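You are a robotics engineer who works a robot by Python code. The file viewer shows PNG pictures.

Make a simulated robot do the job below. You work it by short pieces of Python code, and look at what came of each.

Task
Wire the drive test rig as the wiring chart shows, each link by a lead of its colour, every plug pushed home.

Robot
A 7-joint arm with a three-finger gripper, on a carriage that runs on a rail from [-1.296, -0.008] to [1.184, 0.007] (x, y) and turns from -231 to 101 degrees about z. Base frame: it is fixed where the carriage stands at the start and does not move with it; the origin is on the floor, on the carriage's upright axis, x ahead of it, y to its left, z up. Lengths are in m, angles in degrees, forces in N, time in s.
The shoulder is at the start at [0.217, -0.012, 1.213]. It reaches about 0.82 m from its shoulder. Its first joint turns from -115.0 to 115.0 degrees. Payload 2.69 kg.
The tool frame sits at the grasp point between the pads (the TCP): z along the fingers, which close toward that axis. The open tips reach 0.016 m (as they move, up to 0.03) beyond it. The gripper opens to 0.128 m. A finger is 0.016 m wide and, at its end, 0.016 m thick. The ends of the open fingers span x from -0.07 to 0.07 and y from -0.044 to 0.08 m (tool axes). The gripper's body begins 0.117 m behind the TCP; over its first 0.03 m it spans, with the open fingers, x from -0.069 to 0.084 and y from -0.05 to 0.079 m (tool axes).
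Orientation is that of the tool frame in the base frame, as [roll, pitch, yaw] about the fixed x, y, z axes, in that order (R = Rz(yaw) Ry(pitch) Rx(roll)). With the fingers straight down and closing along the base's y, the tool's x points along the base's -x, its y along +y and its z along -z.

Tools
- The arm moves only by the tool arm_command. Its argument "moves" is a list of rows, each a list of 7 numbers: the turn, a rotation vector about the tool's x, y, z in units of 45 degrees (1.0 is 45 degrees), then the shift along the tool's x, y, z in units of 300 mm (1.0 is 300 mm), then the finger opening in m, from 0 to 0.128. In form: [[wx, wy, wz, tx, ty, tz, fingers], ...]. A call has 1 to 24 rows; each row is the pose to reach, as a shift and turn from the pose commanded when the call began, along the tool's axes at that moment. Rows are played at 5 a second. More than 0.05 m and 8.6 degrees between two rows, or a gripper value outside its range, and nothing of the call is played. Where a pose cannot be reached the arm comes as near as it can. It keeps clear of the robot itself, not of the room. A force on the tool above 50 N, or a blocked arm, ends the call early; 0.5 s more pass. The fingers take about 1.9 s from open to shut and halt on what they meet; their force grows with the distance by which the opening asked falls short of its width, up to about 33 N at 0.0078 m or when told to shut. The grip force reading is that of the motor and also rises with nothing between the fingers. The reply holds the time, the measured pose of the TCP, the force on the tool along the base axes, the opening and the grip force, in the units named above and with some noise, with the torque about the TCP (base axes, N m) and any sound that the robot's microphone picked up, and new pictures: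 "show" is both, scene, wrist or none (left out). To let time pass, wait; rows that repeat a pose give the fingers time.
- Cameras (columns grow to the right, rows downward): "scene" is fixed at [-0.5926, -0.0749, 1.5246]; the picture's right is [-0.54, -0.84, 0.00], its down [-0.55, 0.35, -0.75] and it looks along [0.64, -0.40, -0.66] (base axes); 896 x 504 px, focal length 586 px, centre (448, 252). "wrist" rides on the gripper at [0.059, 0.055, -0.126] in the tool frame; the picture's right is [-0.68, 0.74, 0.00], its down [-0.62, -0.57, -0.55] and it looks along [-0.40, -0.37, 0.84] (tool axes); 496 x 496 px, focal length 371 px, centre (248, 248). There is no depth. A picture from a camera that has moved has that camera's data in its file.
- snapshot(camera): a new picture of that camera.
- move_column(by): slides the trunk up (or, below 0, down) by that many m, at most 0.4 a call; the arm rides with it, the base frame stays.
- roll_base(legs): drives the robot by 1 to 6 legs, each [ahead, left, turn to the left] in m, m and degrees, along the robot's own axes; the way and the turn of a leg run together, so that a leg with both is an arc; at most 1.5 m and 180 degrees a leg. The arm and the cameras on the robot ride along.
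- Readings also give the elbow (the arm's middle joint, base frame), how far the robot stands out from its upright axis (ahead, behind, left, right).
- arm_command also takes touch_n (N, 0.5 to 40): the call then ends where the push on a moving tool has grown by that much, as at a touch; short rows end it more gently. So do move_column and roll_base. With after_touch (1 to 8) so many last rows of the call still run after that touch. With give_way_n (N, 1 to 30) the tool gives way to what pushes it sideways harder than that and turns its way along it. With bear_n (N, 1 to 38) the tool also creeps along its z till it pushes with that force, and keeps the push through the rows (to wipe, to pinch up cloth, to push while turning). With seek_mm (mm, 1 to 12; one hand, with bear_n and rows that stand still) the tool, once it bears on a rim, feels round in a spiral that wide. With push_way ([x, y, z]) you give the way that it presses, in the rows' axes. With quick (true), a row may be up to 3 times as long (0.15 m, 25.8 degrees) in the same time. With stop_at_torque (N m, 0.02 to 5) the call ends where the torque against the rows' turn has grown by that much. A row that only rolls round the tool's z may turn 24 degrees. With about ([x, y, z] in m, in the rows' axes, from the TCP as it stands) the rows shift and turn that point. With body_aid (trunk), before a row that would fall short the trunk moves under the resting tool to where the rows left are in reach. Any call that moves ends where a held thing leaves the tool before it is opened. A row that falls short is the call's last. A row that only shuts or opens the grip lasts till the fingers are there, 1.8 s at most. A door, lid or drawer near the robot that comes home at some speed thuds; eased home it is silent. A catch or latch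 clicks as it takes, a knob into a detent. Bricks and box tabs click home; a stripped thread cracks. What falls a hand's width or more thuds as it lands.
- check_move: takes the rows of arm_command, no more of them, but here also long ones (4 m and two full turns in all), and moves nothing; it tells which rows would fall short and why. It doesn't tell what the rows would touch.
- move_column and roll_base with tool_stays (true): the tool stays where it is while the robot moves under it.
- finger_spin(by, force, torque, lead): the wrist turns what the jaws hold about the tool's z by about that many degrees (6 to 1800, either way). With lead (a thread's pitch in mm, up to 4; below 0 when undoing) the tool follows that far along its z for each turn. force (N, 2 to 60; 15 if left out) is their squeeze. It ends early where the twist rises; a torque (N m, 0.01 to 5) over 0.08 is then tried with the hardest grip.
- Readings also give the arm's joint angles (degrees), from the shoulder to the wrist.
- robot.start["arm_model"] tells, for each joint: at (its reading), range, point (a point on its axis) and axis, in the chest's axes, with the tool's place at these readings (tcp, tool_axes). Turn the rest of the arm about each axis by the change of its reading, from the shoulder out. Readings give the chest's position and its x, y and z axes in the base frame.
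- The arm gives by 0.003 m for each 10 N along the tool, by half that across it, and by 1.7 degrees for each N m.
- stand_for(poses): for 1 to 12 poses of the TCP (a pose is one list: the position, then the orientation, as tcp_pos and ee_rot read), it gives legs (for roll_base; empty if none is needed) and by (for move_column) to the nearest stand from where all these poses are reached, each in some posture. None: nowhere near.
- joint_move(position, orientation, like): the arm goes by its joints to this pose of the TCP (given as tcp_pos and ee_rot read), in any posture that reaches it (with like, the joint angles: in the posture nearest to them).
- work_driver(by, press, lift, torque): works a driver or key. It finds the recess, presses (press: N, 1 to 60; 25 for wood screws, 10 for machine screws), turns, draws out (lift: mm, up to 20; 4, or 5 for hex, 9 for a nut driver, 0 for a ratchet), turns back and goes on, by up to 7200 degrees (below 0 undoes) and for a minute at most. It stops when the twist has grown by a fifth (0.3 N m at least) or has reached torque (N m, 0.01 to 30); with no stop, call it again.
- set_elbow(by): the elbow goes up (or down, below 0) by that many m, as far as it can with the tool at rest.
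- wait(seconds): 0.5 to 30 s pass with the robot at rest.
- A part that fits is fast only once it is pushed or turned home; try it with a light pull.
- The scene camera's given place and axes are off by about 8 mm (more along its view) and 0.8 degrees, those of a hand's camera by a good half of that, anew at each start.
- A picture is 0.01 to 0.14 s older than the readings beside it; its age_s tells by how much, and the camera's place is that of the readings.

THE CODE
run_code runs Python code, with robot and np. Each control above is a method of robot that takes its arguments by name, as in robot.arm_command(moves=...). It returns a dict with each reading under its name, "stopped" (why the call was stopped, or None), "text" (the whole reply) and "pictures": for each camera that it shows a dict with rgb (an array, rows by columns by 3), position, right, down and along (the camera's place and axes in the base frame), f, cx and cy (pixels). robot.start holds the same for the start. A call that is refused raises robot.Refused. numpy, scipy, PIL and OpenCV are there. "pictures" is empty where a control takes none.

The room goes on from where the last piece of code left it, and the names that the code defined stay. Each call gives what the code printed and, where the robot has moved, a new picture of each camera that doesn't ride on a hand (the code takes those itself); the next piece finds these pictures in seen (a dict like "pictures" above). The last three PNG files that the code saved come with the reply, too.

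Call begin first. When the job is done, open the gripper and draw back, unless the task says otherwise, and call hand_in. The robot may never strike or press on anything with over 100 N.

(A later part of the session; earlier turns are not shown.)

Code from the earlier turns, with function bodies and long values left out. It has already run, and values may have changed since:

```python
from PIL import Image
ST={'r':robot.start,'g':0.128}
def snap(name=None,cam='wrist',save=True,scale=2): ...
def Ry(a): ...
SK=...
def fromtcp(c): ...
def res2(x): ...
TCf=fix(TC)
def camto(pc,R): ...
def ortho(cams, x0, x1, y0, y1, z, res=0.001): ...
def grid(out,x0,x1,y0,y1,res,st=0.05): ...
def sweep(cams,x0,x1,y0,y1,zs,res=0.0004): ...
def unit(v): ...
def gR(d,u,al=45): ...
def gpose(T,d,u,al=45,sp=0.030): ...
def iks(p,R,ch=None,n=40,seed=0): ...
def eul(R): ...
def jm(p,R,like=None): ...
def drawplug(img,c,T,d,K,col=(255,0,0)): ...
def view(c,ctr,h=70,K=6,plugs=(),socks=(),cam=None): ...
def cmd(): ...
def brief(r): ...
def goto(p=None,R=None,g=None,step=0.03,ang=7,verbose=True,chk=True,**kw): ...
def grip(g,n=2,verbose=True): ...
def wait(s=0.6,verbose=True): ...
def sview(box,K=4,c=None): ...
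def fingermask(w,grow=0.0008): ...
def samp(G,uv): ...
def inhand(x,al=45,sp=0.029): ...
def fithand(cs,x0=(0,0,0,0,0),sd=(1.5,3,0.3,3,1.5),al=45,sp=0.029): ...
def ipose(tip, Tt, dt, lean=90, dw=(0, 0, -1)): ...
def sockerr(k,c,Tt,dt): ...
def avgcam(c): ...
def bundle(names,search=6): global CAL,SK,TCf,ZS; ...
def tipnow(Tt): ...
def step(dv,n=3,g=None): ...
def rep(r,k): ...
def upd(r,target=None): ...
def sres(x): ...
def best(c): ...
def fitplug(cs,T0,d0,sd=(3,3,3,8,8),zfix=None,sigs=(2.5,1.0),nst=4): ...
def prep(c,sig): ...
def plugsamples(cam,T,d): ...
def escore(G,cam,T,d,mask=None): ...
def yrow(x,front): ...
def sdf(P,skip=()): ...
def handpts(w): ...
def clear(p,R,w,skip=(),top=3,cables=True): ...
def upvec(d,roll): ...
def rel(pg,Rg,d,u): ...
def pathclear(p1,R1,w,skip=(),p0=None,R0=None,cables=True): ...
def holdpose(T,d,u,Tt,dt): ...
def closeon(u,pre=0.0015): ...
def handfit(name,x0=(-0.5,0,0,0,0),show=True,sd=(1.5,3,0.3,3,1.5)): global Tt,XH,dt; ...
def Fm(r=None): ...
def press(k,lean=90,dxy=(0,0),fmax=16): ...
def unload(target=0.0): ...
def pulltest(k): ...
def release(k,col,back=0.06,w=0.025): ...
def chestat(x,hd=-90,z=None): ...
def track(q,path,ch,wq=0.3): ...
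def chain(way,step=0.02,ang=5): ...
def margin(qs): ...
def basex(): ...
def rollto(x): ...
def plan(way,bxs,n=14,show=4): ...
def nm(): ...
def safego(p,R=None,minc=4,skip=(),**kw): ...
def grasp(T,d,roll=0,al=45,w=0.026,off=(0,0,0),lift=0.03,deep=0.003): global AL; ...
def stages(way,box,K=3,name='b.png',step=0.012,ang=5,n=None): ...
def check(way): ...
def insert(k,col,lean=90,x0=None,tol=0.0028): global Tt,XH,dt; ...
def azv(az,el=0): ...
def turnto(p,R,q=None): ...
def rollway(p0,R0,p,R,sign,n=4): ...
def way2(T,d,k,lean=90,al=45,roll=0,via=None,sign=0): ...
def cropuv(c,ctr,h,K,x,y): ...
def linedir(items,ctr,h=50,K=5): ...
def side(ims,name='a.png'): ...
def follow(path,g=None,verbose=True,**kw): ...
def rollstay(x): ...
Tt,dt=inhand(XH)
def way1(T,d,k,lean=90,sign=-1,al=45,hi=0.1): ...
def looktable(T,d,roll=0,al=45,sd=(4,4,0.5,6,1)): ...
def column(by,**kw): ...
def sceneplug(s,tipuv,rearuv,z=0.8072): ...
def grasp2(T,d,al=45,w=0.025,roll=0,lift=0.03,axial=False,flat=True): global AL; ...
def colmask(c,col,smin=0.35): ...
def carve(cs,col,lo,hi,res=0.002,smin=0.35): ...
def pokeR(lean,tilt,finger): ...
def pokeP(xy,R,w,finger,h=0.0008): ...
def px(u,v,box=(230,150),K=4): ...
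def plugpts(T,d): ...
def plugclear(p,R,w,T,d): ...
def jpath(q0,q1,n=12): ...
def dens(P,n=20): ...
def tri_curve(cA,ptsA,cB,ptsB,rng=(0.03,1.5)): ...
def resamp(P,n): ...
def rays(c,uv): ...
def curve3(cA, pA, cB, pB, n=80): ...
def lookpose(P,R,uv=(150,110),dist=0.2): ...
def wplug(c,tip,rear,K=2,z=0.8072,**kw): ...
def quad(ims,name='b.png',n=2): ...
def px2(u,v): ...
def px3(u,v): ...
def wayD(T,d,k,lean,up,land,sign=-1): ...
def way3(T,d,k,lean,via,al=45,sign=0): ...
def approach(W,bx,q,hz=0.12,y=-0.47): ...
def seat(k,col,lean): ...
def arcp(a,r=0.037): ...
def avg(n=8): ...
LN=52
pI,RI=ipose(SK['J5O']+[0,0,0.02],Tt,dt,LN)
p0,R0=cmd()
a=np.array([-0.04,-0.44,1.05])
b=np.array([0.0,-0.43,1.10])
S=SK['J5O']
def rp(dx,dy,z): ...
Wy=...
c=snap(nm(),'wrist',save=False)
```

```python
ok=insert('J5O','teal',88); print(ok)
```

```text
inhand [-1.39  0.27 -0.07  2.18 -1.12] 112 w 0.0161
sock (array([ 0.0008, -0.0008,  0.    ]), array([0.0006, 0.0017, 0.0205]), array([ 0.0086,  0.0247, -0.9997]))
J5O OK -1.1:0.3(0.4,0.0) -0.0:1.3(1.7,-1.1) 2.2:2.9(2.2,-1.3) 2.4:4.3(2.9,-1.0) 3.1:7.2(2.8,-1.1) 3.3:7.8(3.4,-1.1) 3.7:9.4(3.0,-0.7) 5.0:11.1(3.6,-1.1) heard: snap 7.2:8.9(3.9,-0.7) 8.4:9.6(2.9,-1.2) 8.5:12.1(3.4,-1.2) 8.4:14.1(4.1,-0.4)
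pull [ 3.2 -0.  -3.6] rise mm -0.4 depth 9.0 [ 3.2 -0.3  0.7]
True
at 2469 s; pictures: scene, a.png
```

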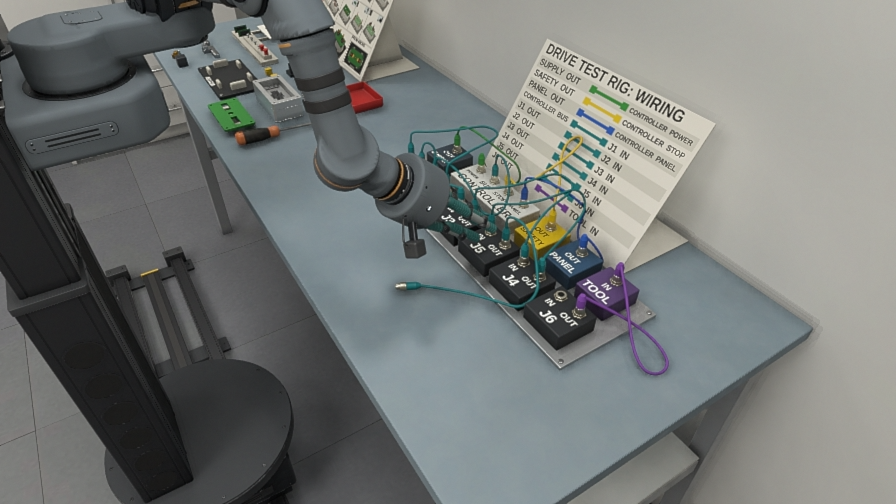

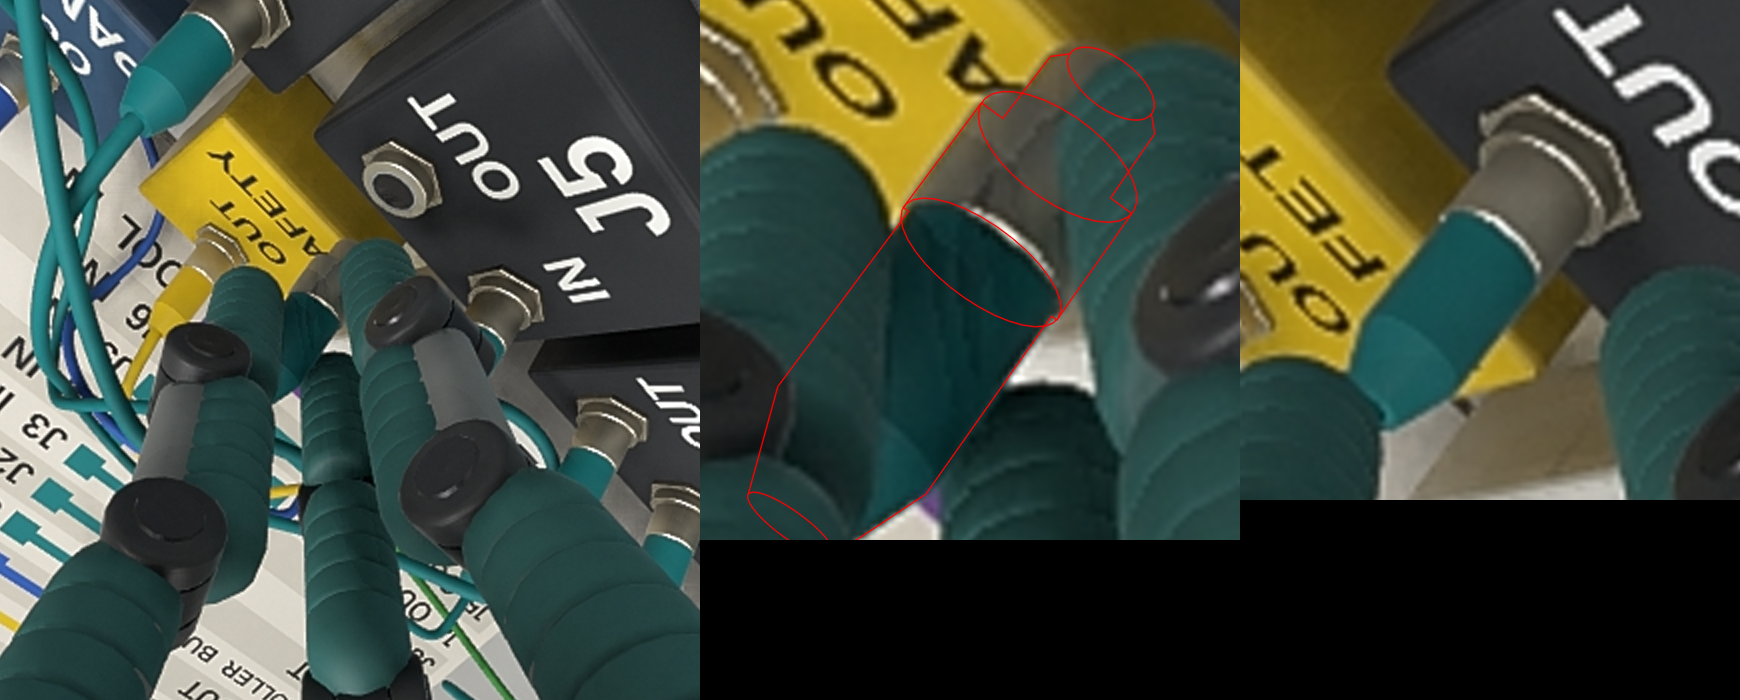

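```python
safego(cmd()[0]+[0,0.03,0.03],step=0.012); safego(cmd()[0]+[0.02,0.01,0.1],step=0.02); wait(2.0,False)
s=snap(nm(),'scene',save=False)
sview((350,160,630,360),6,s).save('a.png')
T,d=sceneplug(s,(395.5,286.5),(419,284.5)); T=T-[0.0025,0,0]; d=unit([d[0],d[1],0])
for al,sp in ((45,0.029),(50,0.031)):
    pg,Rg=gpose(T,d,upvec(d,0),al,sp); print(al,clear(pg,Rg,0.025,(),4,False))
T_,d_=inhand([-1,0,0,0,0],45,0.029)
for ln in (70,80,90,100): print(ln,clear(*ipose(SK['J6I']+[0,0,-0.008],T_,d_,ln),0.025,(),4,False))
W=way3(T,d,'J6I',90,(-0.03,-0.47,1.03))
bx,q=plan(W,[0.0,0.1,0.15,0.2,0.25,0.3])
```

```text
len 0.041101397375569663
fit [ 0.0716 -0.3941  0.8072] [0.4968 0.8678 0.0005] az 60.2 el 0.0 [-1.2  0.5  0.   5.2  0. ] 111
45 [(-1.0, 'table', 'Btip'), (35.1, 'skJ4I', 'body'), (35.5, 'skJ5O', 'body'), (37.2, 'J5', 'Cprox')]
50 [(-0.6, 'table', 'Btip'), (44.3, 'J5', 'Cprox'), (46.5, 'skJ5O', 'body'), (48.2, 'skJ4I', 'body')]
70 [(-0.7, 'J6', 'Atip'), (6.4, 'skJ6I', 'Atip'), (11.8, 'skJ4O', 'Ckn'), (12.6, 'skJ6O', 'Btip')]
80 [(-0.7, 'J6', 'Atip'), (6.4, 'skJ6I', 'Atip'), (11.2, 'skJ6O', 'Btip'), (16.8, 'skJ4O', 'Ckn')]
90 [(-0.7, 'J6', 'Atip'), (6.4, 'skJ6I', 'Atip'), (11.0, 'skJ6O', 'Btip'), (21.0, 'skJ4O', 'Ctip')]
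100 [(-0.7, 'J6', 'Atip'), (6.4, 'skJ6I', 'Atip'), (10.3, 'skJ6O', 'Bf'), (21.2, 'skJ4O', 'Ctip')]
plan 4 0.25 [  15.   18.   66.   68. -147. -110.  123.] [91. 39. 54. 28.  6. 56. 50.] 12
plan 4 0.1 [   0.   21.   57.   91. -147.  -91.  121.] [52. 12. 48. 13.  9. 76. 52.] 14
plan 4 0.25 [  17.   15.   66.   69. -147. -109.  123.] [90. 45. 53. 24.  6. 57. 50.] 13
plan 3 0.1 [   4.   16.   57.   92. -146.  -90.  122.] [59. 17. 47.  9. 10. 77. 52.] 15
at 2474 s; pictures: scene, a.png
```

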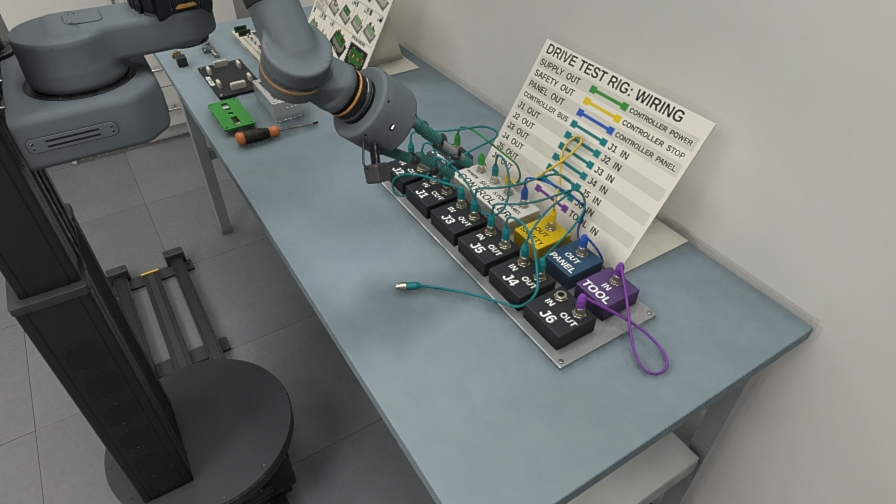

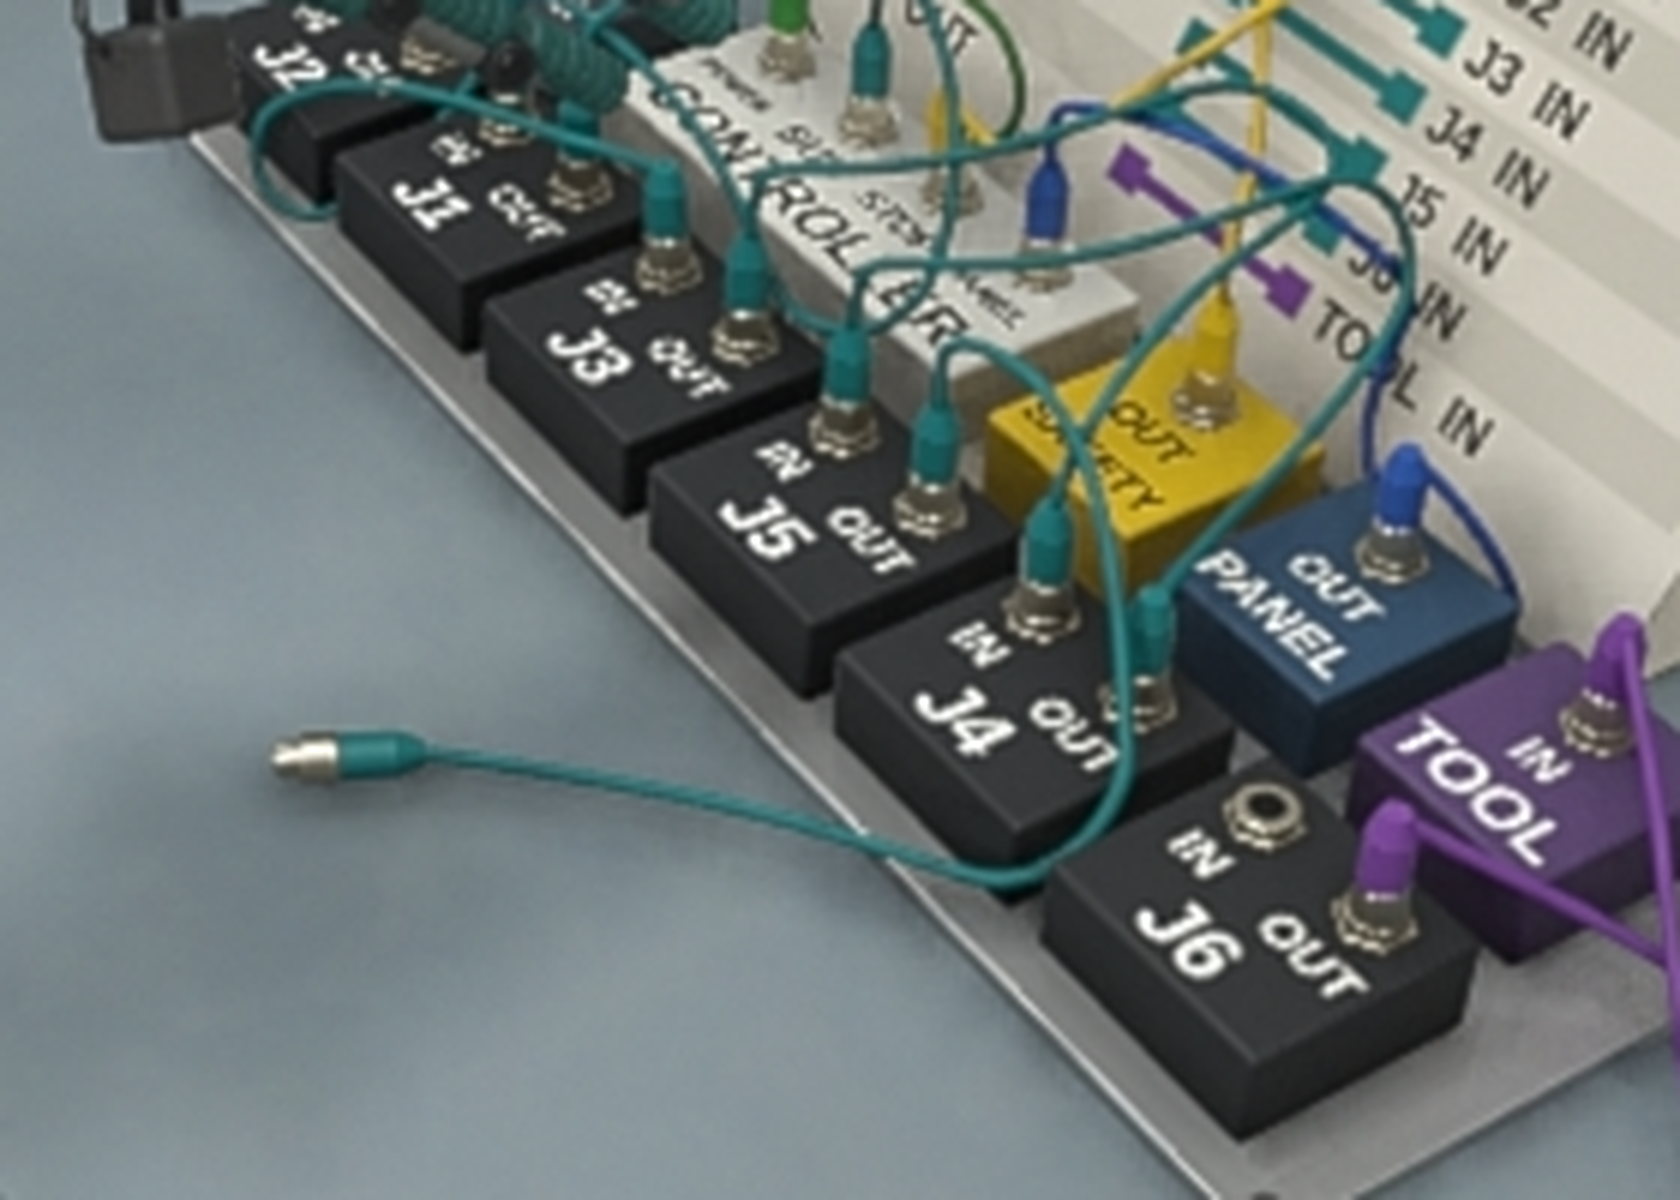

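```python
ok=approach(W,bx,q,hz=0.08); print(ok)
if ok: T,d=looktable(T,d,sd=(2.5,2.5,0.3,4,0.7))
```

```text
base [0.2502, 0.0023, -90.4] [-0.1021, -0.4718, 1.1206] None
joint path (167.5, 'skJ5I', 'Btip') zmin 1.07 ymin -0.6
t 2482.5 p [0.0484, -0.4302, 1.0721] rot [135.0, -0.1, 150.3] F [0.2, -0.5, 0.7] T [0.01, 0.03, 0.02] w 0.0602 gf 0.0
[15.4, 17.4, 56.1, 69.4, -139.6, -123.4, 130.1]
every row is in reach
True
fit [ 0.0684 -0.3927  0.8072] [ 0.4537  0.8912 -0.0022] az 63.0 el -0.1 [ 0.9 -0.3 -0.  -2.8 -0.1] 140
fit [ 0.0682 -0.3924  0.8071] [ 0.4458  0.8951 -0.0043] az 63.5 el -0.2 [ 0.2 -0.2  0.  -0.5 -0.1] 120
at 2488 s; pictures: scene, a.png
```

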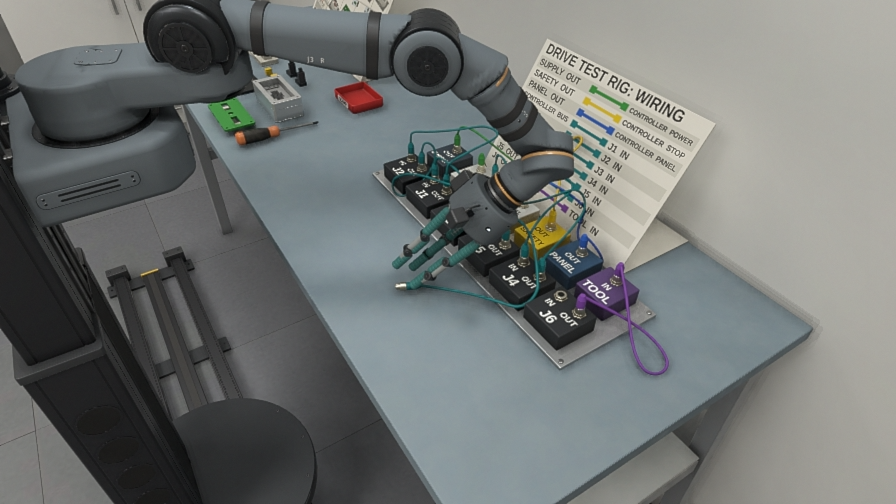

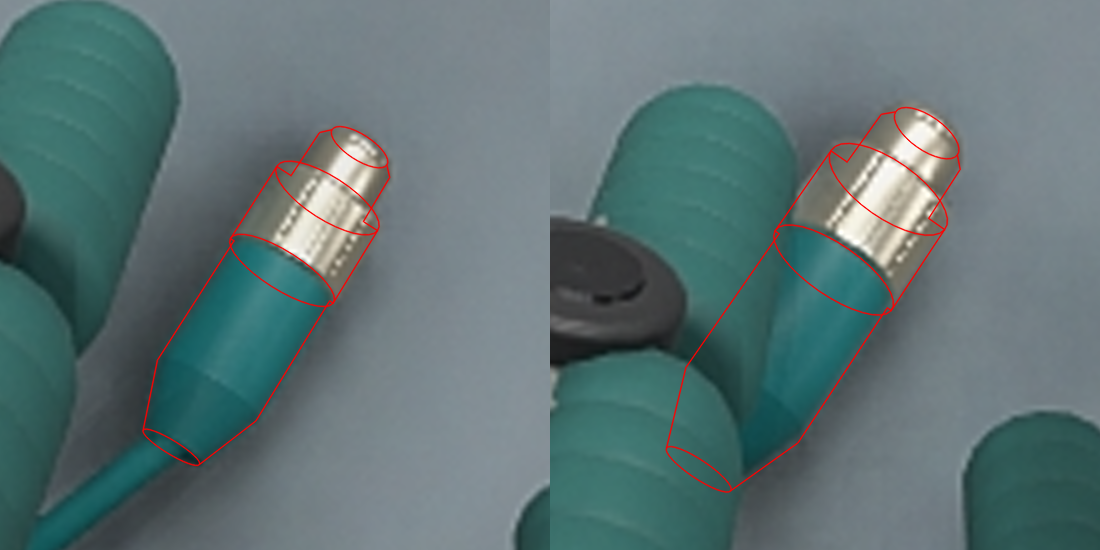

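```python
ok,T,d=grasp2(T,d); print(ok,Tt,dt)
```

```text
fit [ 0.0695 -0.3914  0.8072] [ 0.4426  0.8967 -0.0019] az 63.7 el -0.1 [ 1.5  0.8 -0.  -0.2 -0.1] 112
cage [ 5.5  0.  -0.8] moved 1.7 mm 0.2 deg
  touch: stopped in row 5: the force on the tool changed by as much a [0.0504, -0.4284, 0.833]
t 2499.7 p [0.0499, -0.4287, 0.8316] rot [134.9, 0.1, 153.5] F [0.02, -0.19, 2.81] T [0.03, -0.02, -0.02] w 0.0168 gf 25.7
rel [ 2.1  0.5 -0.1] [ 0.7 -0.   0.2]
inhand [-1.29  0.46  0.06  0.44 -0.95] 100 w 0.0168
True [-0.0004  0.0116  0.0466] [-0.0165  0.7125  0.7015]
at 2501 s; pictures: scene, a.png
```

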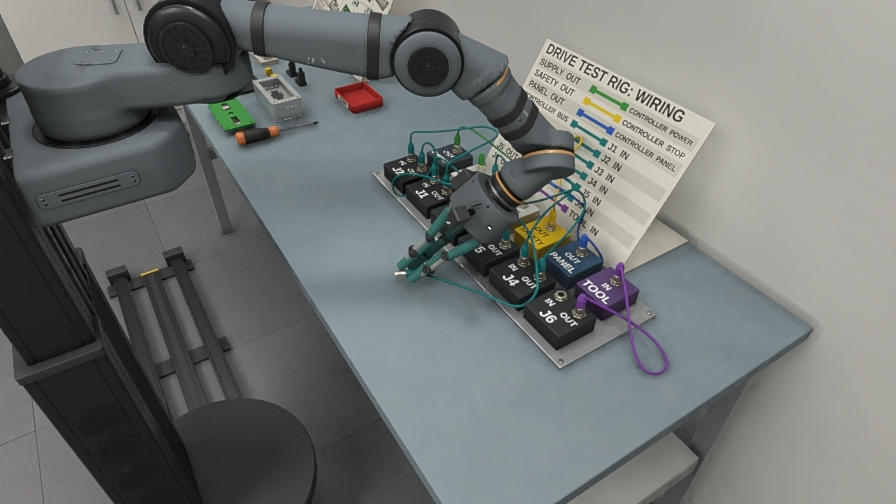

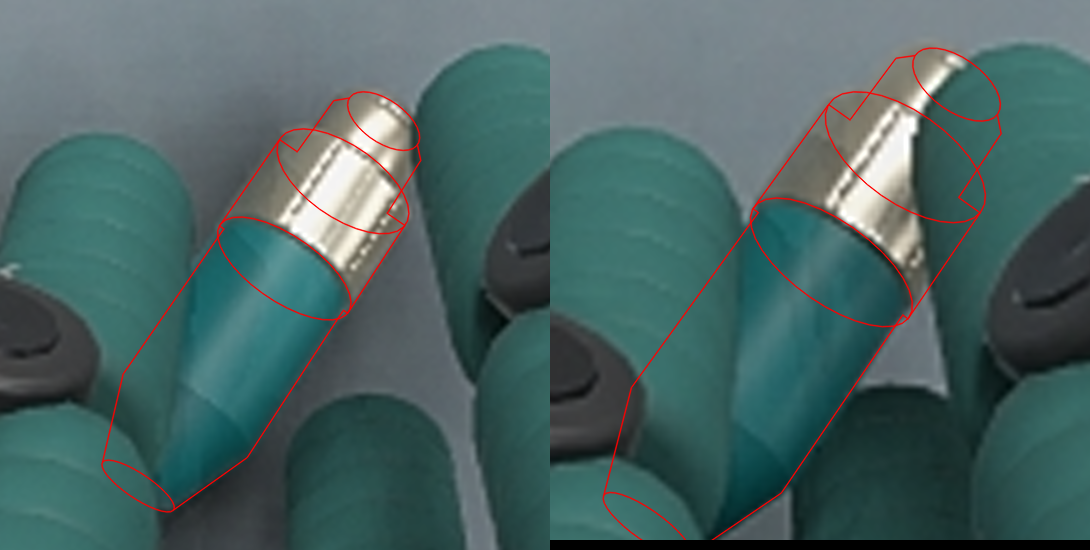

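```python
LN=90;pI,RI=ipose(SK['J6I']+[0,0,0.02],Tt,dt,LN)
p0,R0=cmd(); a=np.array([p0[0],p0[1]-0.01,0.98])
Wy=[(a,R0)]+rollway(a,R0,[-0.03,-0.47,1.04],RI,0,4)+[(np.array([-0.09,-0.49,1.03]),RI)]
print(check(Wy+[(pI+[0,0.04,0.07],RI),(pI,RI),(pI-[0,0,0.03],RI)]))
stages(Wy,(360,100,660,350),K=2)
print(ST['r']['joint angles'],ST['r']['gripper_width'])
```

```text
every row is in reach
[1.7, 75.2, 43.5, 115.0, -85.5, -51.9, -47.1] 0.0168
at 2518 s; pictures: scene, b.png
```

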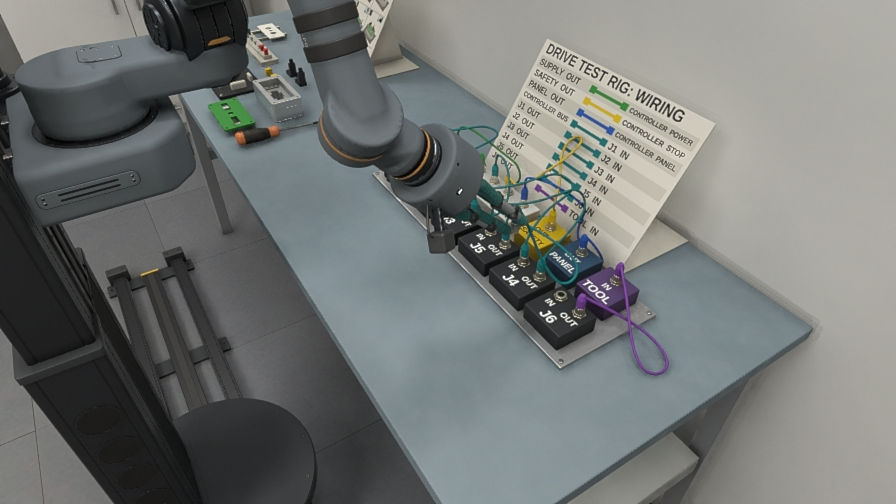

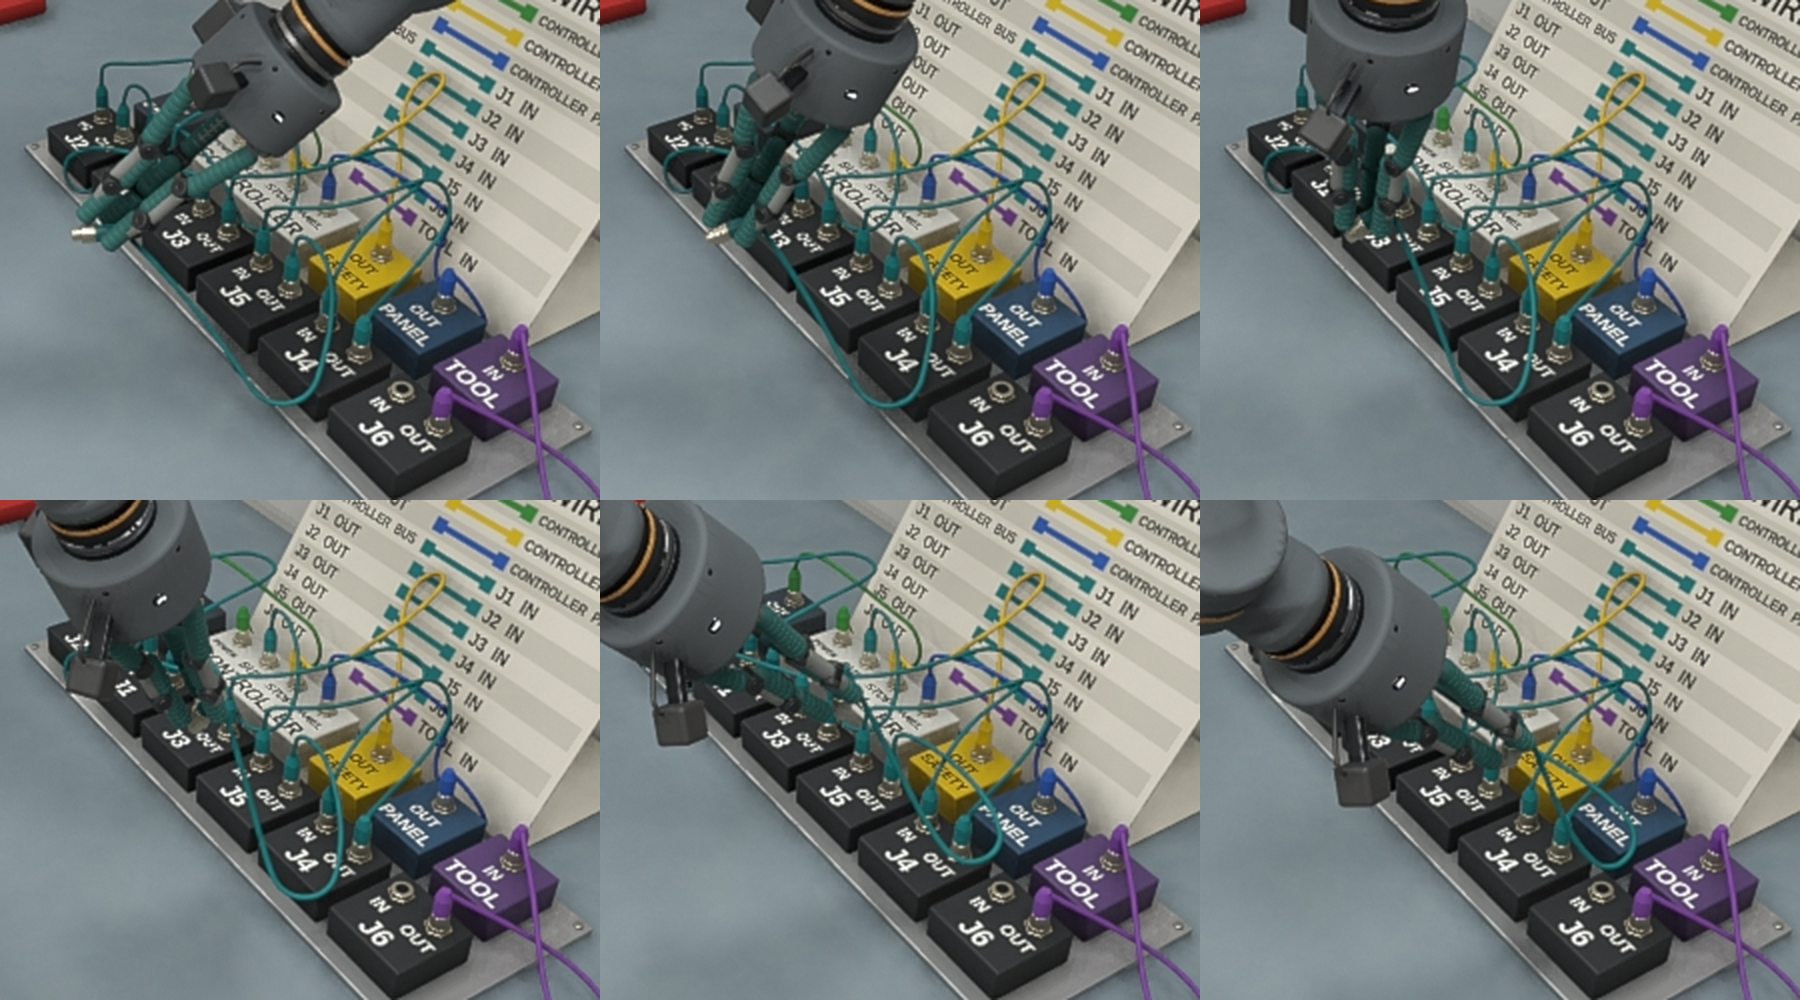

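```python
Wy=[(np.array([-0.125,-0.53,1.0]),RI),(pI+[0,0.01,0.04],RI),(pI,RI)]
stages(Wy,(420,160,680,370),K=3)
c=snap(nm(),'wrist',save=False);Image.fromarray(c['rgb']).resize((992,992),Image.LANCZOS).save('a.png')
print(clear(*ipose(SK['J6I']+[0,0,-0.008],Tt,dt,90),0.0168,(),4,False))
```

```text
[(3.0, 'J6', 'Atip'), (7.0, 'skJ6I', 'Atip'), (14.6, 'skJ6O', 'Btip'), (24.6, 'skJ4O', 'Ctip')]
at 2527 s; pictures: scene, b.png, a.png
```

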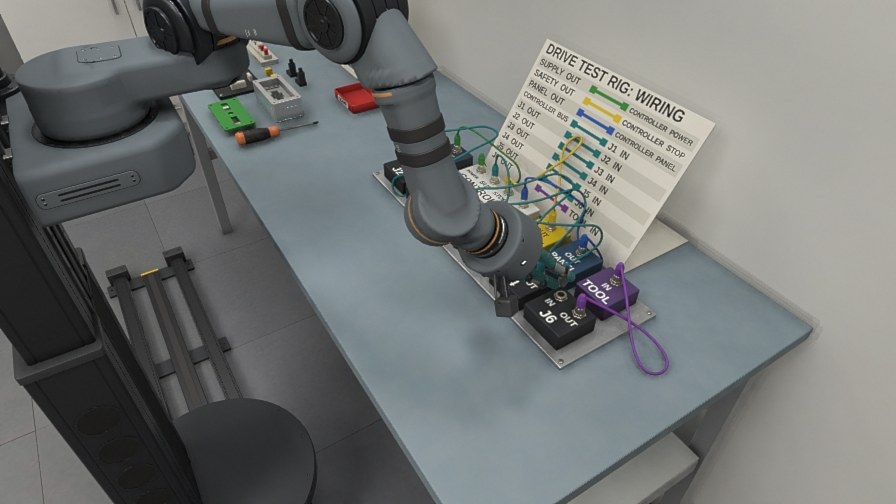

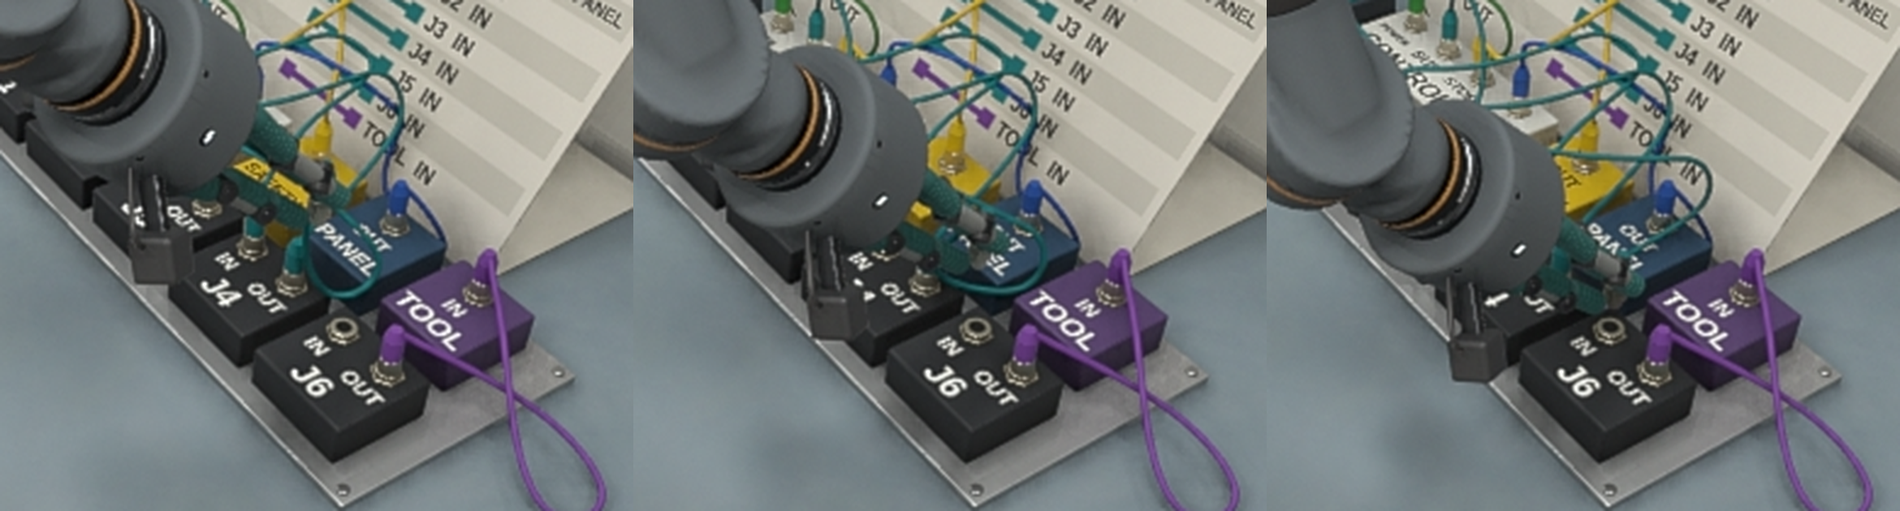

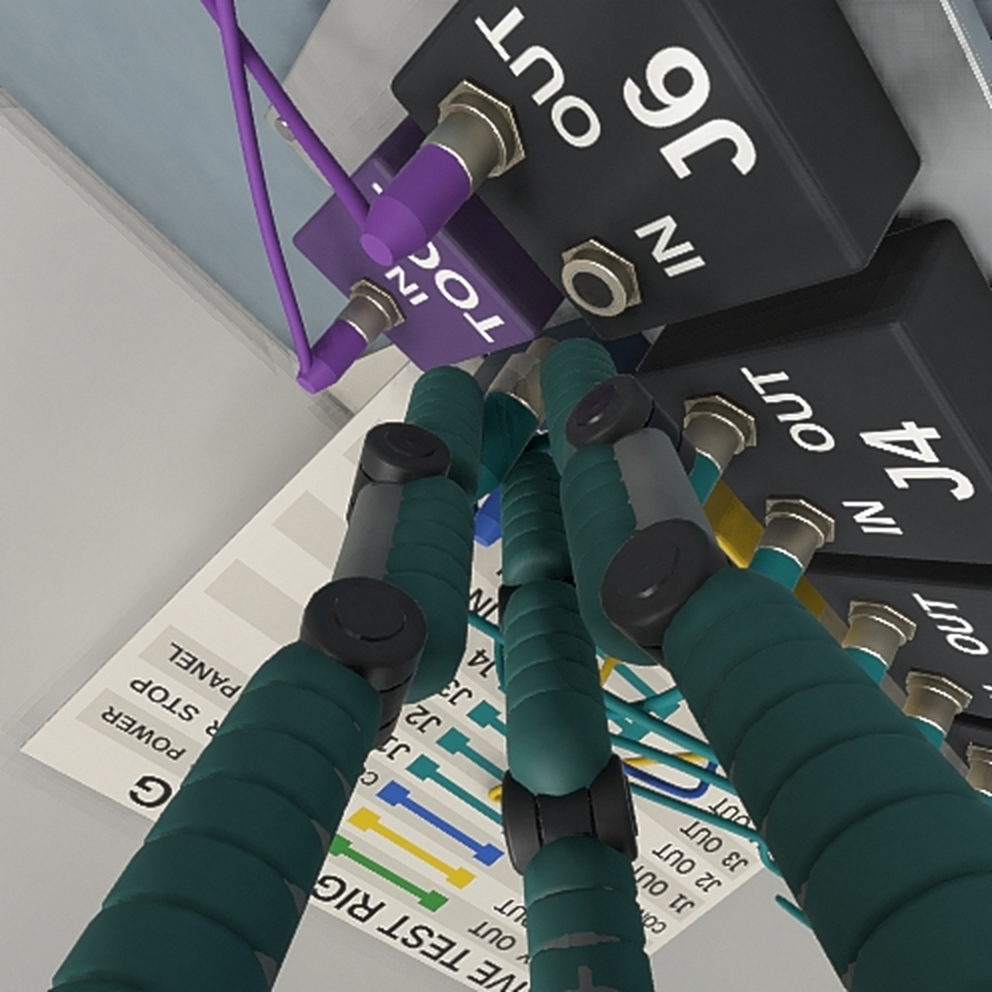

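```python
ok=insert('J6I','teal',90); print(ok)
```

```text
inhand [-1.69  0.25  0.1   1.19 -0.11] 101 w 0.0168
sock (array([-0.0022,  0.0006,  0.    ]), array([ 0.0013, -0.0013,  0.019 ]), array([-0.0177,  0.0102, -0.9998]))
J6I OK -1.9:-0.2(0.0,0.3) -0.4:0.6(-0.7,-0.1) 0.8:1.4(-0.5,0.1) 0.8:2.7(-0.8,-0.3) 1.9:5.2(-0.2,-0.1) 3.9:7.1(-0.3,-0.4) 4.4:7.9(-0.2,-0.6) 4.7:9.7(0.5,-0.5) 5.3:12.3(0.2,-0.4) heard: snap 8.4:9.1(0.2,-0.5) 8.8:10.7(0.3,0.0) 7.2:14.1(0.8,-0.2)
pull [ 0.2 -0.  -3.1] rise mm -2.2 depth 9.4 [-2.1  0.2 -0. ]
True
at 2560 s; pictures: scene, a.png
```

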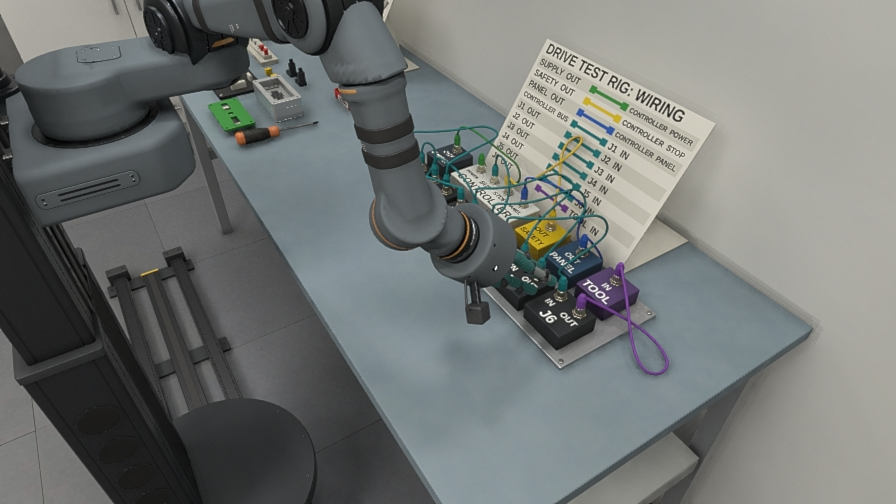

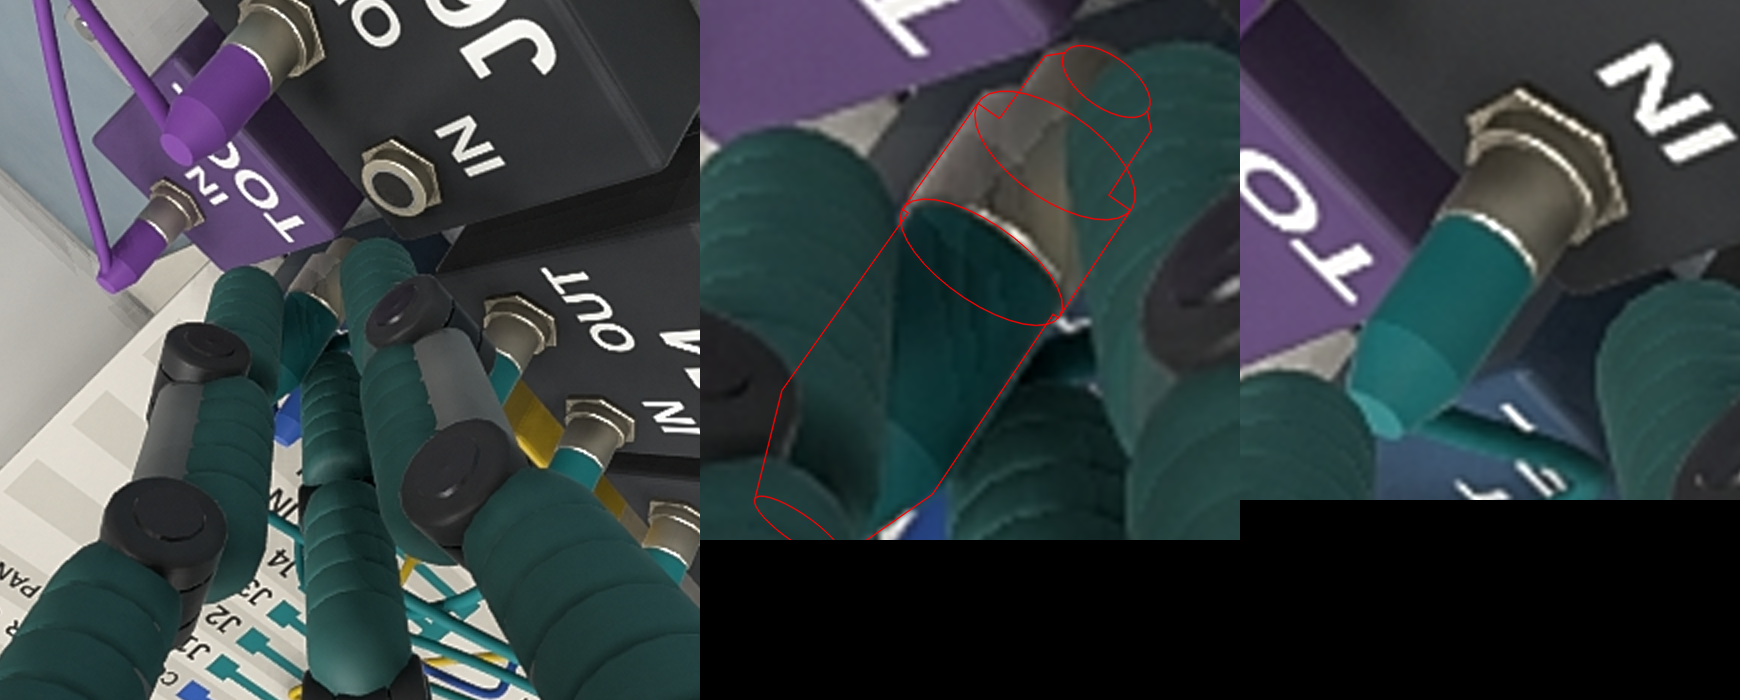

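```python
safego(cmd()[0]+[0,0.03,0.03],step=0.012); safego(np.array([-0.1,-0.45,1.03]),step=0.02); grip(0.1,1,False); wait(1.0,False)
s=snap(nm(),'scene',save=False)
sview((360,100,700,400),5,s).save('a.png')
print(TCf)
R=cmd()[1]
for k in ('J6I','J4I','J5I','J3I','J1I','J2I'):
    p=lookpose(SK[k]+[0,-0.02,0.01],R,(200,110),0.24); print(k,p,clear(p,R,0.1,(),2,False))
```

```text
{'position': array([ 0.0599,  0.0472, -0.119 ]), 'right': array([-0.6791,  0.7341, -0.0048]), 'down': array([-0.6105, -0.5683, -0.5516]), 'along': array([-0.4076, -0.3716,  0.8341]), 'f': np.float64(370.60306627363013), 'cx': 247.5, 'cy': 247.5}
J6I [-0.0863 -0.5262  0.9296] [(42.0, 'J4', 'Atip'), (44.2, 'J6', 'Atip')]
J4I [ 0.0116 -0.5257  0.9296] [(42.0, 'J5', 'Atip'), (44.2, 'J4', 'Atip')]
J5I [ 0.1096 -0.5251  0.9296] [(42.0, 'J3', 'Atip'), (44.2, 'J5', 'Atip')]
J3I [ 0.2075 -0.5246  0.9296] [(42.0, 'J1', 'Atip'), (44.2, 'J3', 'Atip')]
J1I [ 0.3055 -0.5241  0.9296] [(42.0, 'J2', 'Atip'), (44.2, 'J1', 'Atip')]
J2I [ 0.4035 -0.5236  0.9296] [(44.2, 'J2', 'Atip'), (53.4, 'skJ2I', 'Btip')]
at 2564 s; pictures: scene, a.png
```

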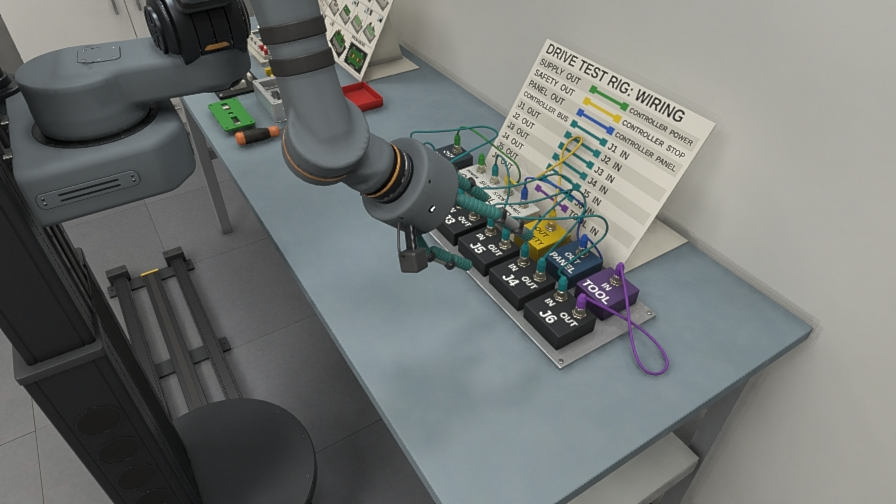

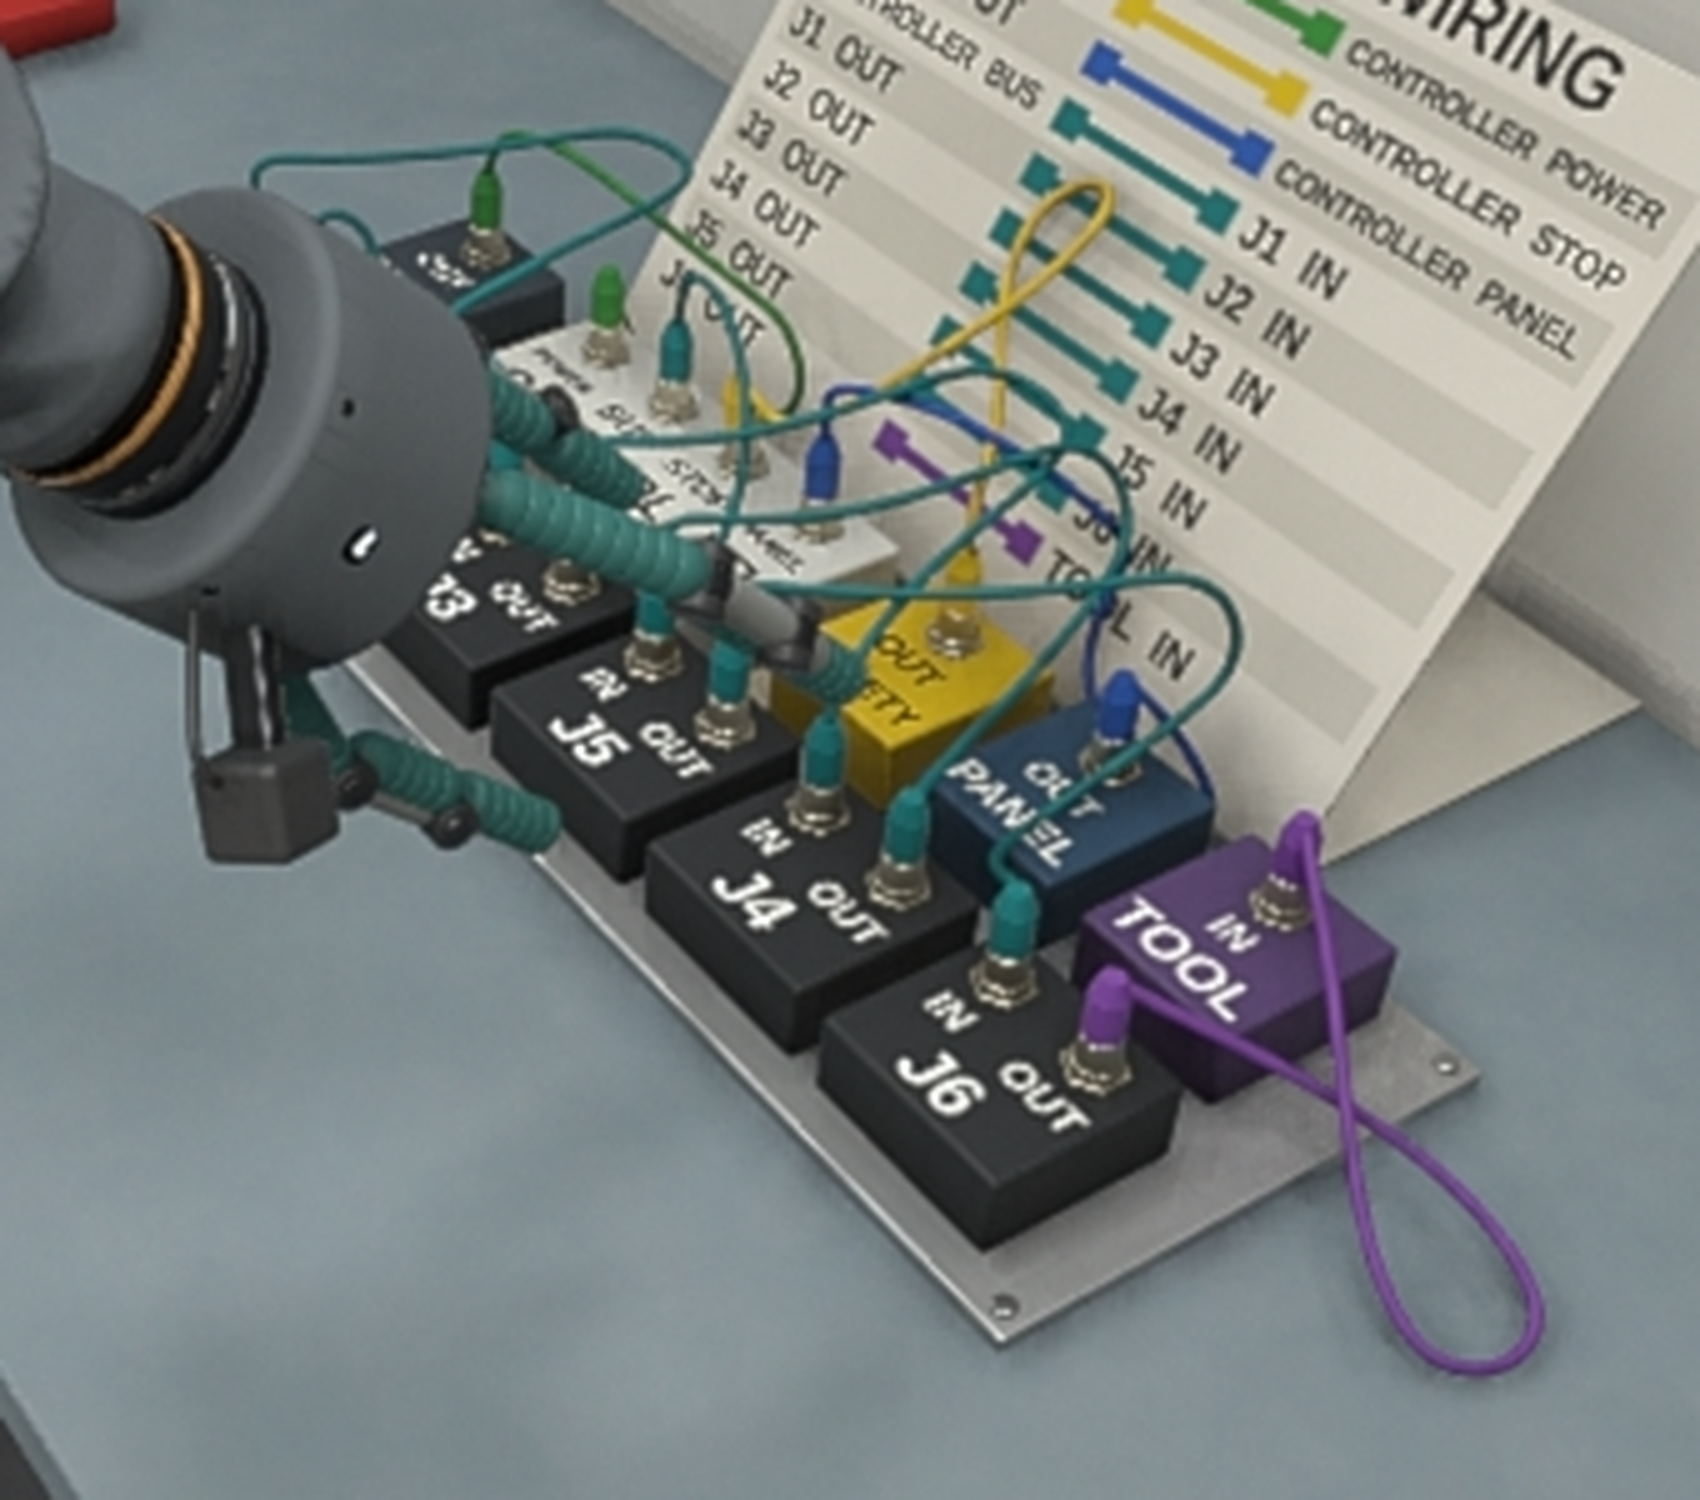

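```python
R=cmd()[1]; SURV=[]
for x in (-0.14,-0.06,0.02,0.10):
    safego(np.array([x,-0.455,0.96]),R,step=0.02); wait(0.6,False); SURV.append(snap(nm(),save=False))
o=Image.new('RGB',(1800,1800))
for i,c in enumerate(SURV): o.paste(Image.fromarray(c['rgb']).resize((900,900),Image.LANCZOS),(900*(i%2),900*(i//2)))
o.save('a.png')
```

```text
at 2572 s; pictures: scene, a.png
```

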